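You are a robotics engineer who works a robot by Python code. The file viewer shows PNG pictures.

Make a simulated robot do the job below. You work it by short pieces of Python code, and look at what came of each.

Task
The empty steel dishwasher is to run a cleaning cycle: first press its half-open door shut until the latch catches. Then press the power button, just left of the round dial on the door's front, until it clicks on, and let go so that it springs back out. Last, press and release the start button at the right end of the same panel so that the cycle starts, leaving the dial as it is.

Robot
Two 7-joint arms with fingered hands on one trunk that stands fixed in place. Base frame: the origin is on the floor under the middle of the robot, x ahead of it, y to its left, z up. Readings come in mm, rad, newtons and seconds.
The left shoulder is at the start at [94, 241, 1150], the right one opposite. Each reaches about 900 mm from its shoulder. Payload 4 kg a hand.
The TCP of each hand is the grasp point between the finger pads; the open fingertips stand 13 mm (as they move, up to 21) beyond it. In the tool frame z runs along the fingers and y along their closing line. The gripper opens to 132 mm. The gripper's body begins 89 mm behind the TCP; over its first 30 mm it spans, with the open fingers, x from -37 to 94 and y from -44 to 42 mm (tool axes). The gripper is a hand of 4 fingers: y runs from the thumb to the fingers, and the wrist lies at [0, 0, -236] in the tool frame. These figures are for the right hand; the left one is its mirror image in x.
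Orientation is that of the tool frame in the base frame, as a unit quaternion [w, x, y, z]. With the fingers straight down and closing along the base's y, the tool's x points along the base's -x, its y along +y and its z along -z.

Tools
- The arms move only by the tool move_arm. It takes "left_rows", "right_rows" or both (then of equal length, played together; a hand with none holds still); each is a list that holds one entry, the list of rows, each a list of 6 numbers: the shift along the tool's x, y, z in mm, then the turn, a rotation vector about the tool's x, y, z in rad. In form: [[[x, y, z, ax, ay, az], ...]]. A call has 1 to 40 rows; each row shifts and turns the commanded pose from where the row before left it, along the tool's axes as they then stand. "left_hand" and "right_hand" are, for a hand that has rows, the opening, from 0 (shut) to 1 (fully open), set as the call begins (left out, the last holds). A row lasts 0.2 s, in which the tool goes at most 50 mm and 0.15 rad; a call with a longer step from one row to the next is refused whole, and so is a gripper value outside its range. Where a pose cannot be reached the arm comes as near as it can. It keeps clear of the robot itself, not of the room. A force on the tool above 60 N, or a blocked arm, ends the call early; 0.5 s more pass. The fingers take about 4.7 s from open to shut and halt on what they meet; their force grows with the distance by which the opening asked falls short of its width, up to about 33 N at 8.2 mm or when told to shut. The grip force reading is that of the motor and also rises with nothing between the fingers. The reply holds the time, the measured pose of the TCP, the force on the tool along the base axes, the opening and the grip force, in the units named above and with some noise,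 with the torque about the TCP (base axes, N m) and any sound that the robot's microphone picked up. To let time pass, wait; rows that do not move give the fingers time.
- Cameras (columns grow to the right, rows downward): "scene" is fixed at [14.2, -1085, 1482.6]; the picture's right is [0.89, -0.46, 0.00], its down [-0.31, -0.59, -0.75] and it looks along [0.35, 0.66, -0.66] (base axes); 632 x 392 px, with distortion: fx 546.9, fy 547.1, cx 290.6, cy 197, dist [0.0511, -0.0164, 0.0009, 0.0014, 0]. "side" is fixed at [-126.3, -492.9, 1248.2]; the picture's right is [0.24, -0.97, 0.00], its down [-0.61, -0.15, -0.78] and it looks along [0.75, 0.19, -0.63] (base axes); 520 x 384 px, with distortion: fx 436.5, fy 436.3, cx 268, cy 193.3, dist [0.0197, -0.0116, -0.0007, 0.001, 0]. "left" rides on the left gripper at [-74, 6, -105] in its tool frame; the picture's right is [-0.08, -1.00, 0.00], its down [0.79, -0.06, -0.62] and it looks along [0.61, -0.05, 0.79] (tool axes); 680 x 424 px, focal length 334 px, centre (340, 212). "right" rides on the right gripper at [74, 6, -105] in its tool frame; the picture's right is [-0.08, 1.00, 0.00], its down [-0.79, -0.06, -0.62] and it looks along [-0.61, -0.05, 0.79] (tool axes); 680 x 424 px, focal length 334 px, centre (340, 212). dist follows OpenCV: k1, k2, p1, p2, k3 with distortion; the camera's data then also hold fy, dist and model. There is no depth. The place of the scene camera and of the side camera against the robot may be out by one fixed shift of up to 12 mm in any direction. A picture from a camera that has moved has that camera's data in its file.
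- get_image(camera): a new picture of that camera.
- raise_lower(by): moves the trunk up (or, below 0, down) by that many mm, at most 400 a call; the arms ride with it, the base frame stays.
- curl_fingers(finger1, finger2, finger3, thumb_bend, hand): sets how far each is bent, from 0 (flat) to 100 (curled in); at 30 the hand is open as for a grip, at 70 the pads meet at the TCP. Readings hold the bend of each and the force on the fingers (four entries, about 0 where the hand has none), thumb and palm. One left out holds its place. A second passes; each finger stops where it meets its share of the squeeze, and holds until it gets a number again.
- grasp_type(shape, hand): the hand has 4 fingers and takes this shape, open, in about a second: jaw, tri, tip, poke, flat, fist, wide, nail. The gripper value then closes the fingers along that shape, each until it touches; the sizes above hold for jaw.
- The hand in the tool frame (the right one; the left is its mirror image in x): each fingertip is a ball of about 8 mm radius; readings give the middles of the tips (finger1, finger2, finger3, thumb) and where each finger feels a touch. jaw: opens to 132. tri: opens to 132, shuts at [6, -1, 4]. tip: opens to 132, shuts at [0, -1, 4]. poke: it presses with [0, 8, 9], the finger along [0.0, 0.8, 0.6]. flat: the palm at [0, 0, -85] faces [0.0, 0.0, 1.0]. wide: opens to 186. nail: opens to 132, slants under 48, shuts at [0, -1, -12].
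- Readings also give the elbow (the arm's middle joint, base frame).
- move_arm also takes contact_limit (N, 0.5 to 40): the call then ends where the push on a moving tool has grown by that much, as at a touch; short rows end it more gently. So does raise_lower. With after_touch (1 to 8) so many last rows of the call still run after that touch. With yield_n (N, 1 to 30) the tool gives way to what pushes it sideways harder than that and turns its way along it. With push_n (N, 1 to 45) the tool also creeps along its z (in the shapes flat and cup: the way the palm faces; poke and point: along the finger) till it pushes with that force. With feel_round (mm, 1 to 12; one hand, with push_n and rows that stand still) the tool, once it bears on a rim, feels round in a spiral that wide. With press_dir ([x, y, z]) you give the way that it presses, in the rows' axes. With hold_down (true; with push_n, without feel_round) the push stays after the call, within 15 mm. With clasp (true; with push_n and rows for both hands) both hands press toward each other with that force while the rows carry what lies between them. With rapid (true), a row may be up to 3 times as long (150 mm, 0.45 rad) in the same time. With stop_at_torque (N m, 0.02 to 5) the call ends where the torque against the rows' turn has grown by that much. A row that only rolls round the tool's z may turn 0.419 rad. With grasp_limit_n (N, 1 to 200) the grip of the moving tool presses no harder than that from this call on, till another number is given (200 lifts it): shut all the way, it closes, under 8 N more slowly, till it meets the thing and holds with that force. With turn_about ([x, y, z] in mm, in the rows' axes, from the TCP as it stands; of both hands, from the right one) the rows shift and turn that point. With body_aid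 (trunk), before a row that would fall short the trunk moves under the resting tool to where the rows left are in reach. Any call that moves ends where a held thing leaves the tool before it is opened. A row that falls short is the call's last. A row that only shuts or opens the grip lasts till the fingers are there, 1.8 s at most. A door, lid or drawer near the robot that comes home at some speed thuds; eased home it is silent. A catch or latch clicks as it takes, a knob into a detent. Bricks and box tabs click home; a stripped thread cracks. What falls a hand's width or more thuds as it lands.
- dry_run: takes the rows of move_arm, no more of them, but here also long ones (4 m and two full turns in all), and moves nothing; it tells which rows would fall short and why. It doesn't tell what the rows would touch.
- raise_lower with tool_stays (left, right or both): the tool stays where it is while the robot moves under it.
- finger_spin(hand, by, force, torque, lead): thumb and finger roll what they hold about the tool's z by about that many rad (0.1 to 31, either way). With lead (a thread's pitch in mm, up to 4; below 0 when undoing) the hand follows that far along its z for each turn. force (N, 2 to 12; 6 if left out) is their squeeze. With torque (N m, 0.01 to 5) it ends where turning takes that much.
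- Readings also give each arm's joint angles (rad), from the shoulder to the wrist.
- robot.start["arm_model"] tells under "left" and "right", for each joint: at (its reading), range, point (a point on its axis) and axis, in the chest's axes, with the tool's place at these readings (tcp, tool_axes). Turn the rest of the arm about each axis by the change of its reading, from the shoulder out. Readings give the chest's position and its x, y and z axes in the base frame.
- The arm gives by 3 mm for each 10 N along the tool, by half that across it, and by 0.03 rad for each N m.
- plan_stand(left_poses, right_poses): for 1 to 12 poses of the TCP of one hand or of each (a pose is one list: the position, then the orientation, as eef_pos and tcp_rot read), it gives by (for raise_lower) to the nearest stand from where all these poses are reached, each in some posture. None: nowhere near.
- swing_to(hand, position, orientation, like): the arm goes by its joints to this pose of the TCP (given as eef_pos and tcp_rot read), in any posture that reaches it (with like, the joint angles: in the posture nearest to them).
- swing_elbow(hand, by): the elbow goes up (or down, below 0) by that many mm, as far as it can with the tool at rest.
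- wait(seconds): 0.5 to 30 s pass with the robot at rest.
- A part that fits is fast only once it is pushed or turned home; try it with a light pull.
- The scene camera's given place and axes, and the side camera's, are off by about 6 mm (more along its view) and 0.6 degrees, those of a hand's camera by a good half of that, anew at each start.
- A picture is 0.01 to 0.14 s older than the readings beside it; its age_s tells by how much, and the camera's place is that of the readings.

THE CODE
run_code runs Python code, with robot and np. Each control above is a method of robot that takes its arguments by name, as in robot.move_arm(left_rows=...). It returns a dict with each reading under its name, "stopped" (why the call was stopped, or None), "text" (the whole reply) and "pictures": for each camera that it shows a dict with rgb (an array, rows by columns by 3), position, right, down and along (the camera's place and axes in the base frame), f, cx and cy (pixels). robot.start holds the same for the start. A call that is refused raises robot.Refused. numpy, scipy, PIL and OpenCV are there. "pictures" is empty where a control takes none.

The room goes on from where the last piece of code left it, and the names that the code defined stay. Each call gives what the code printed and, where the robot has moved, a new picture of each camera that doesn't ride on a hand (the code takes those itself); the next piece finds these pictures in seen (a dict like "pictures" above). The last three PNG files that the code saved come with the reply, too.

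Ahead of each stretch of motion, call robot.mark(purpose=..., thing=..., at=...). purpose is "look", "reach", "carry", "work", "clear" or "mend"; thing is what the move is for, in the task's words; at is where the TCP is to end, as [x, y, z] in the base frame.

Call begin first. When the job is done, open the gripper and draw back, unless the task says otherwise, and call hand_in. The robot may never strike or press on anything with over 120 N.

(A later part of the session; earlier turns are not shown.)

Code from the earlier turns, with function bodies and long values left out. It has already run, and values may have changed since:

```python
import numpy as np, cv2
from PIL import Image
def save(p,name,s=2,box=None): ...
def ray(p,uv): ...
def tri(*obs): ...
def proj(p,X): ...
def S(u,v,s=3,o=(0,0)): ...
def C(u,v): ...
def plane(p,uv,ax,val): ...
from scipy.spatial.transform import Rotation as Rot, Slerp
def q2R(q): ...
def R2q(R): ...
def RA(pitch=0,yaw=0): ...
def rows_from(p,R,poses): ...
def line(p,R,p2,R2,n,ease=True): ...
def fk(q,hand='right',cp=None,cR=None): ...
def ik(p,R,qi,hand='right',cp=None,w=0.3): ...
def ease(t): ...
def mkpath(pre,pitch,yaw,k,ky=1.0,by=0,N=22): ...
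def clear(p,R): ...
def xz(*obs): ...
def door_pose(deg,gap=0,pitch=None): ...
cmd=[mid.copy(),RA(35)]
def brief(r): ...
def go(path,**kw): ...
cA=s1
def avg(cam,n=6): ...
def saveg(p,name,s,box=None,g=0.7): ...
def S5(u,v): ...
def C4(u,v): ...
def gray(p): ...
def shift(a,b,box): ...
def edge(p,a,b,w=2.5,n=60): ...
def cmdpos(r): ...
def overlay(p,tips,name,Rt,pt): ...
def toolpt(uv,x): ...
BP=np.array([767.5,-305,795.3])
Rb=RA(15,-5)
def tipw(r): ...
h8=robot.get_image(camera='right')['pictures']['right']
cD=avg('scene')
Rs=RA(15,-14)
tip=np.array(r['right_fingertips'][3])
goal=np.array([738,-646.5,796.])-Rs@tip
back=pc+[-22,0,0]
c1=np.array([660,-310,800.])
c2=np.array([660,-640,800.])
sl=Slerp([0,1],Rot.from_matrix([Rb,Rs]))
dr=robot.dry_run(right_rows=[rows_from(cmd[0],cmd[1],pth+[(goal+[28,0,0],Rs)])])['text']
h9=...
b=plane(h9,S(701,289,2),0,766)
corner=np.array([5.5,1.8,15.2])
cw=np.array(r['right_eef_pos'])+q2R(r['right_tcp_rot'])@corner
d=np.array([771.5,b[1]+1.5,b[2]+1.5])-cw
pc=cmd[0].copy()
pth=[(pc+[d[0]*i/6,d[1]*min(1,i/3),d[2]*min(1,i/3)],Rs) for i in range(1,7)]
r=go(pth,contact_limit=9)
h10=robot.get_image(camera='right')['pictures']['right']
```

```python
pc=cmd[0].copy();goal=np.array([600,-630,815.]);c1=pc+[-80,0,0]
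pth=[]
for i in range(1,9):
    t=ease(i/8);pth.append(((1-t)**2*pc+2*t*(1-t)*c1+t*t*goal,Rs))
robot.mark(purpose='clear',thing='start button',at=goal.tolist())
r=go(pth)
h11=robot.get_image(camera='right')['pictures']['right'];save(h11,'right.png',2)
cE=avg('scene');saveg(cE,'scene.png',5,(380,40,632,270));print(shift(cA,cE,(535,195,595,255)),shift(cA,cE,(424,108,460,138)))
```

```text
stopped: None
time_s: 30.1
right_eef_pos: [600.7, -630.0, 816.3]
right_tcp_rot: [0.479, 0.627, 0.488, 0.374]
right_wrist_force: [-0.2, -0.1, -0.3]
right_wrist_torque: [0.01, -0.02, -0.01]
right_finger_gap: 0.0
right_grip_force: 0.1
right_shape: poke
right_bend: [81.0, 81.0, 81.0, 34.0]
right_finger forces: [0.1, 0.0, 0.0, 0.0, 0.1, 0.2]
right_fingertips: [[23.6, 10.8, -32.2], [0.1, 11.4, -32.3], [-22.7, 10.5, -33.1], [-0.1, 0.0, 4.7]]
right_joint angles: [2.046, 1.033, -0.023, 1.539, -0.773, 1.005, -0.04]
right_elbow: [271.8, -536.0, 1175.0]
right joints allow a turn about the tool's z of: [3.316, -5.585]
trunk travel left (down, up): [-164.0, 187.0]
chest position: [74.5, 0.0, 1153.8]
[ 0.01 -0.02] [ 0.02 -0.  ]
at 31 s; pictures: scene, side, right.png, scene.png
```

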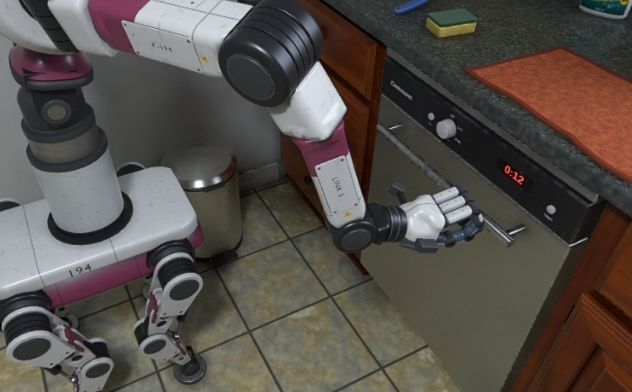

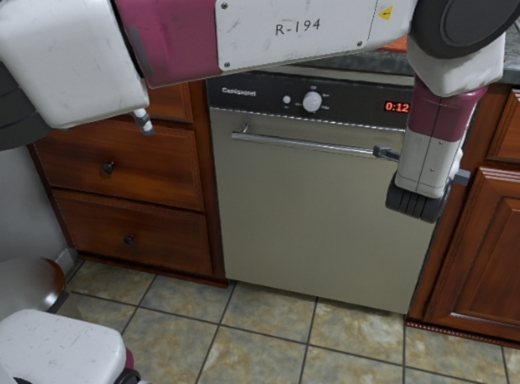

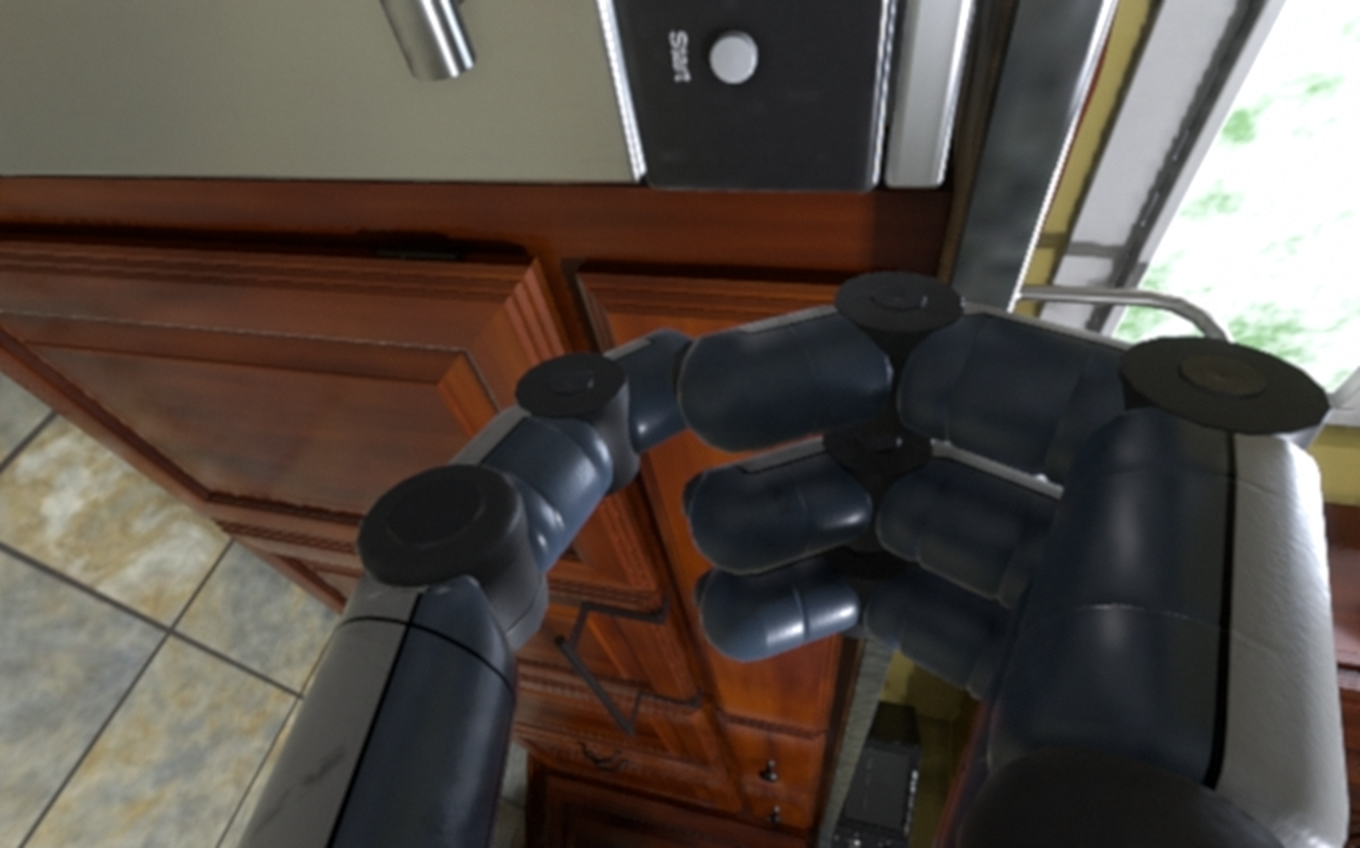

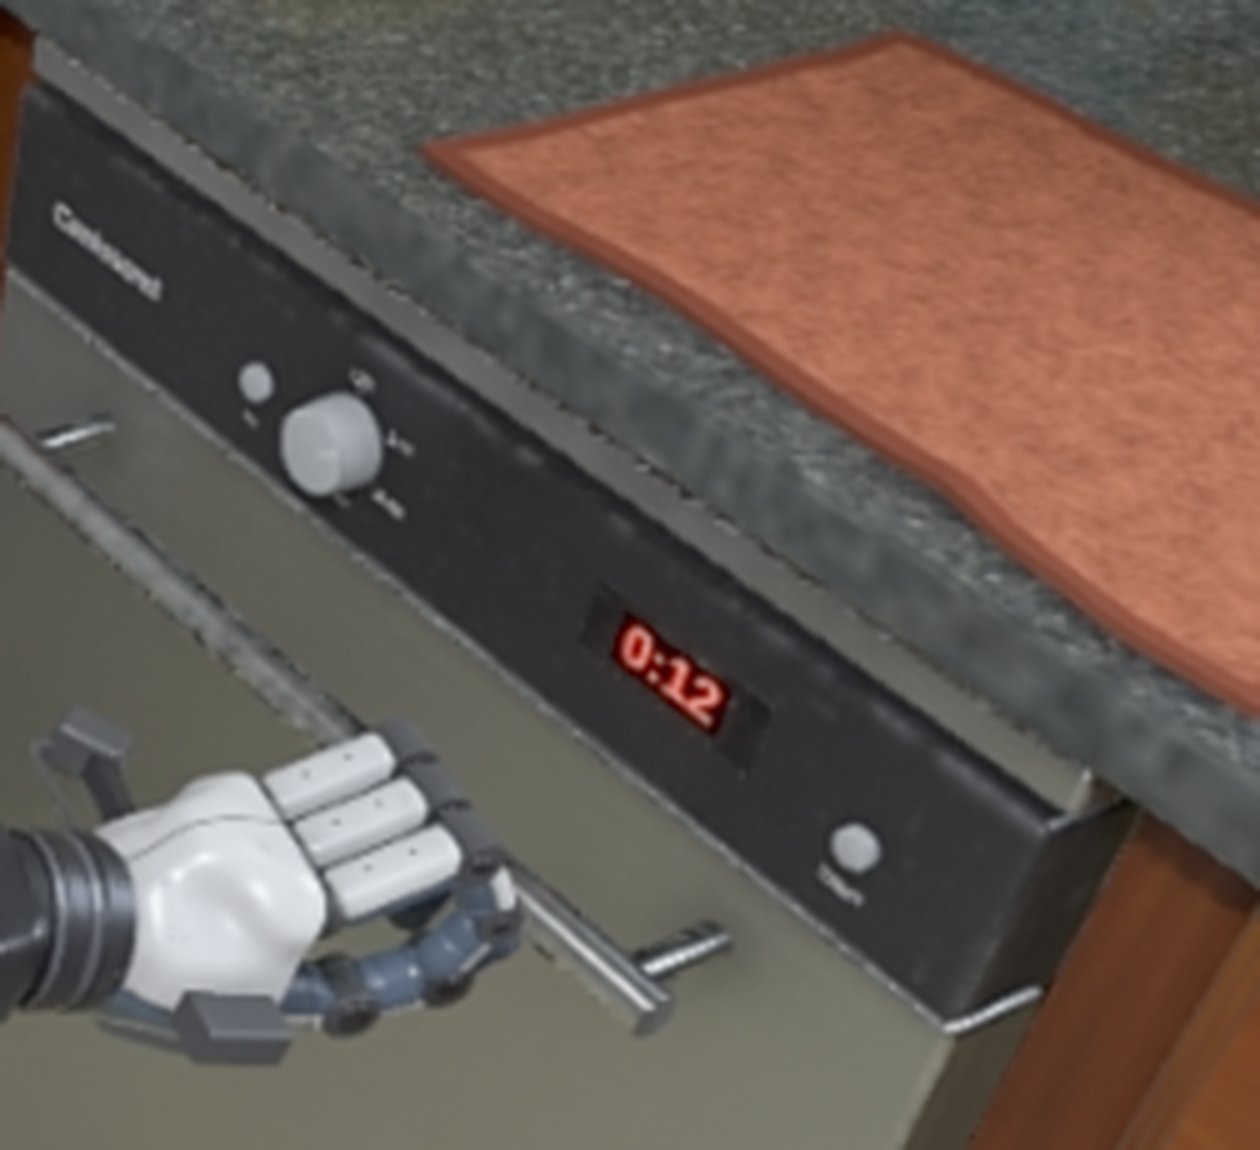

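```python
ims=[]
for s in (0.7,3):
    w=robot.wait(seconds=s);print(w['time_s'],[l for l in w['text'].split('\n') if not l.startswith(('left','right','chest','trunk'))])
    p=robot.get_image(camera='scene')['pictures']['scene'];ims.append(np.asarray(p['rgb'])[100:230,415:570])
Image.fromarray(np.hstack(ims).astype(np.uint8)).resize((155*2*4,130*4),Image.LANCZOS).save('disp.png')
```

```text
33.6 ['time_s: 33.6']
36.7 ['time_s: 36.7']
at 37 s; pictures: scene, side, disp.png
```

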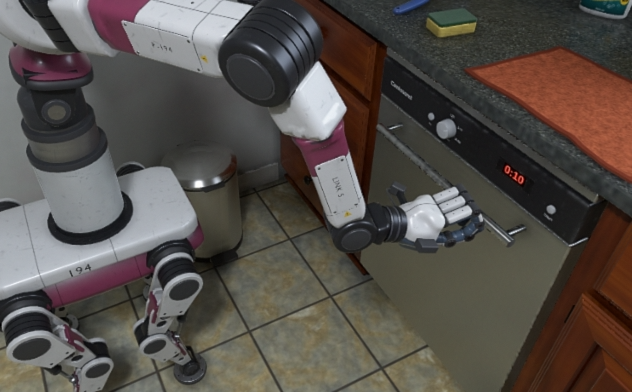

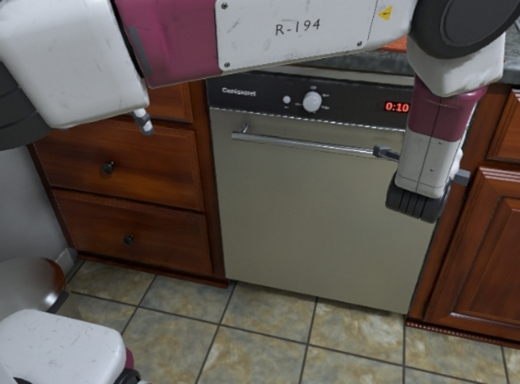

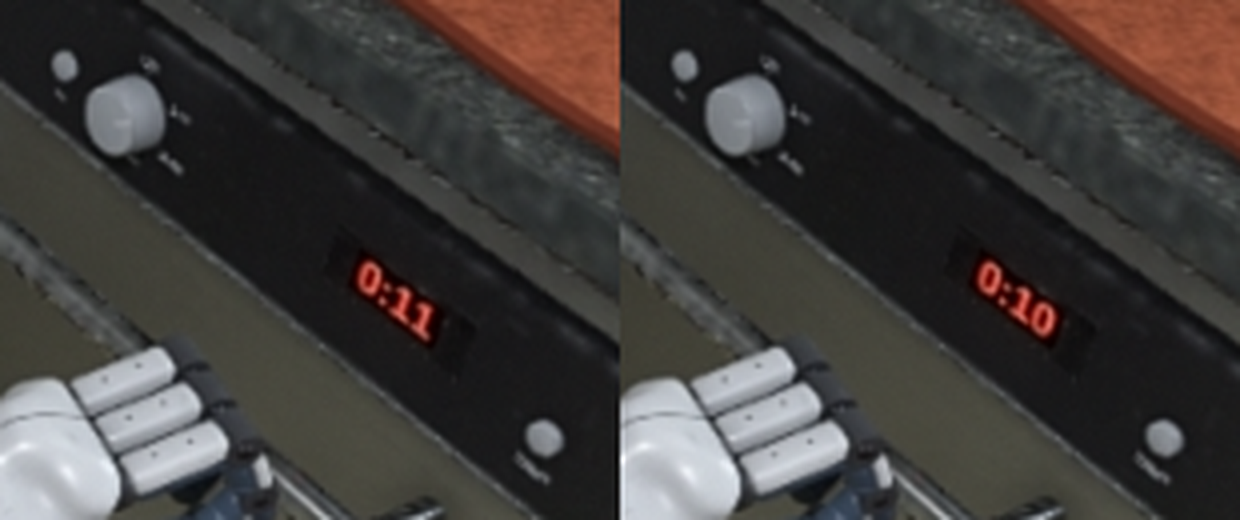

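```python
robot.mark(purpose='clear',thing='dishwasher',at=[600,-630,815])
r=robot.grasp_type(shape='jaw',hand='right');brief(r)
```

```text
time_s: 37.7
right_eef_pos: [601.1, -629.8, 815.9]
right_tcp_rot: [0.479, 0.627, 0.488, 0.374]
right_wrist_force: [0.2, 0.7, 0.3]
right_wrist_torque: [-0.01, 0.0, -0.02]
right_finger_gap: 131.1
right_grip_force: 0.0
right_shape: jaw
right_bend: [31.0, 31.0, 31.0, 31.0]
right_finger forces: [0.1, 0.1, 0.0, 0.1, 0.0, 0.0]
right_fingertips: [[23.3, 72.1, 6.1], [0.6, 71.9, 6.1], [-23.1, 71.6, 6.2], [0.5, -70.9, 5.2]]
right_joint angles: [2.044, 1.031, -0.021, 1.538, -0.775, 1.005, -0.038]
right_elbow: [271.8, -536.0, 1175.0]
trunk travel left (down, up): [-164.0, 187.0]
chest position: [74.7, 0.1, 1153.7]
at 38 s; pictures: scene, side
```

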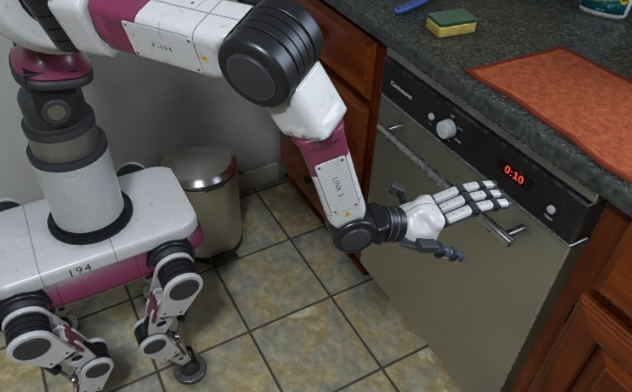

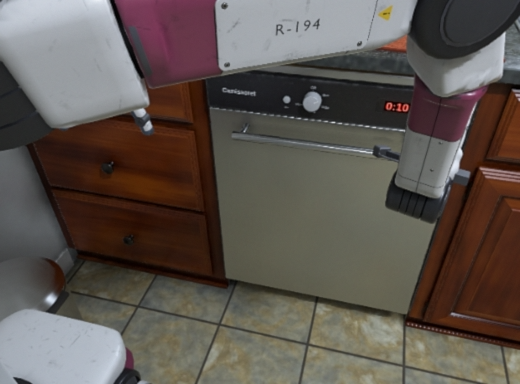

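Request:
hand_in()

```text
Handed in.
```

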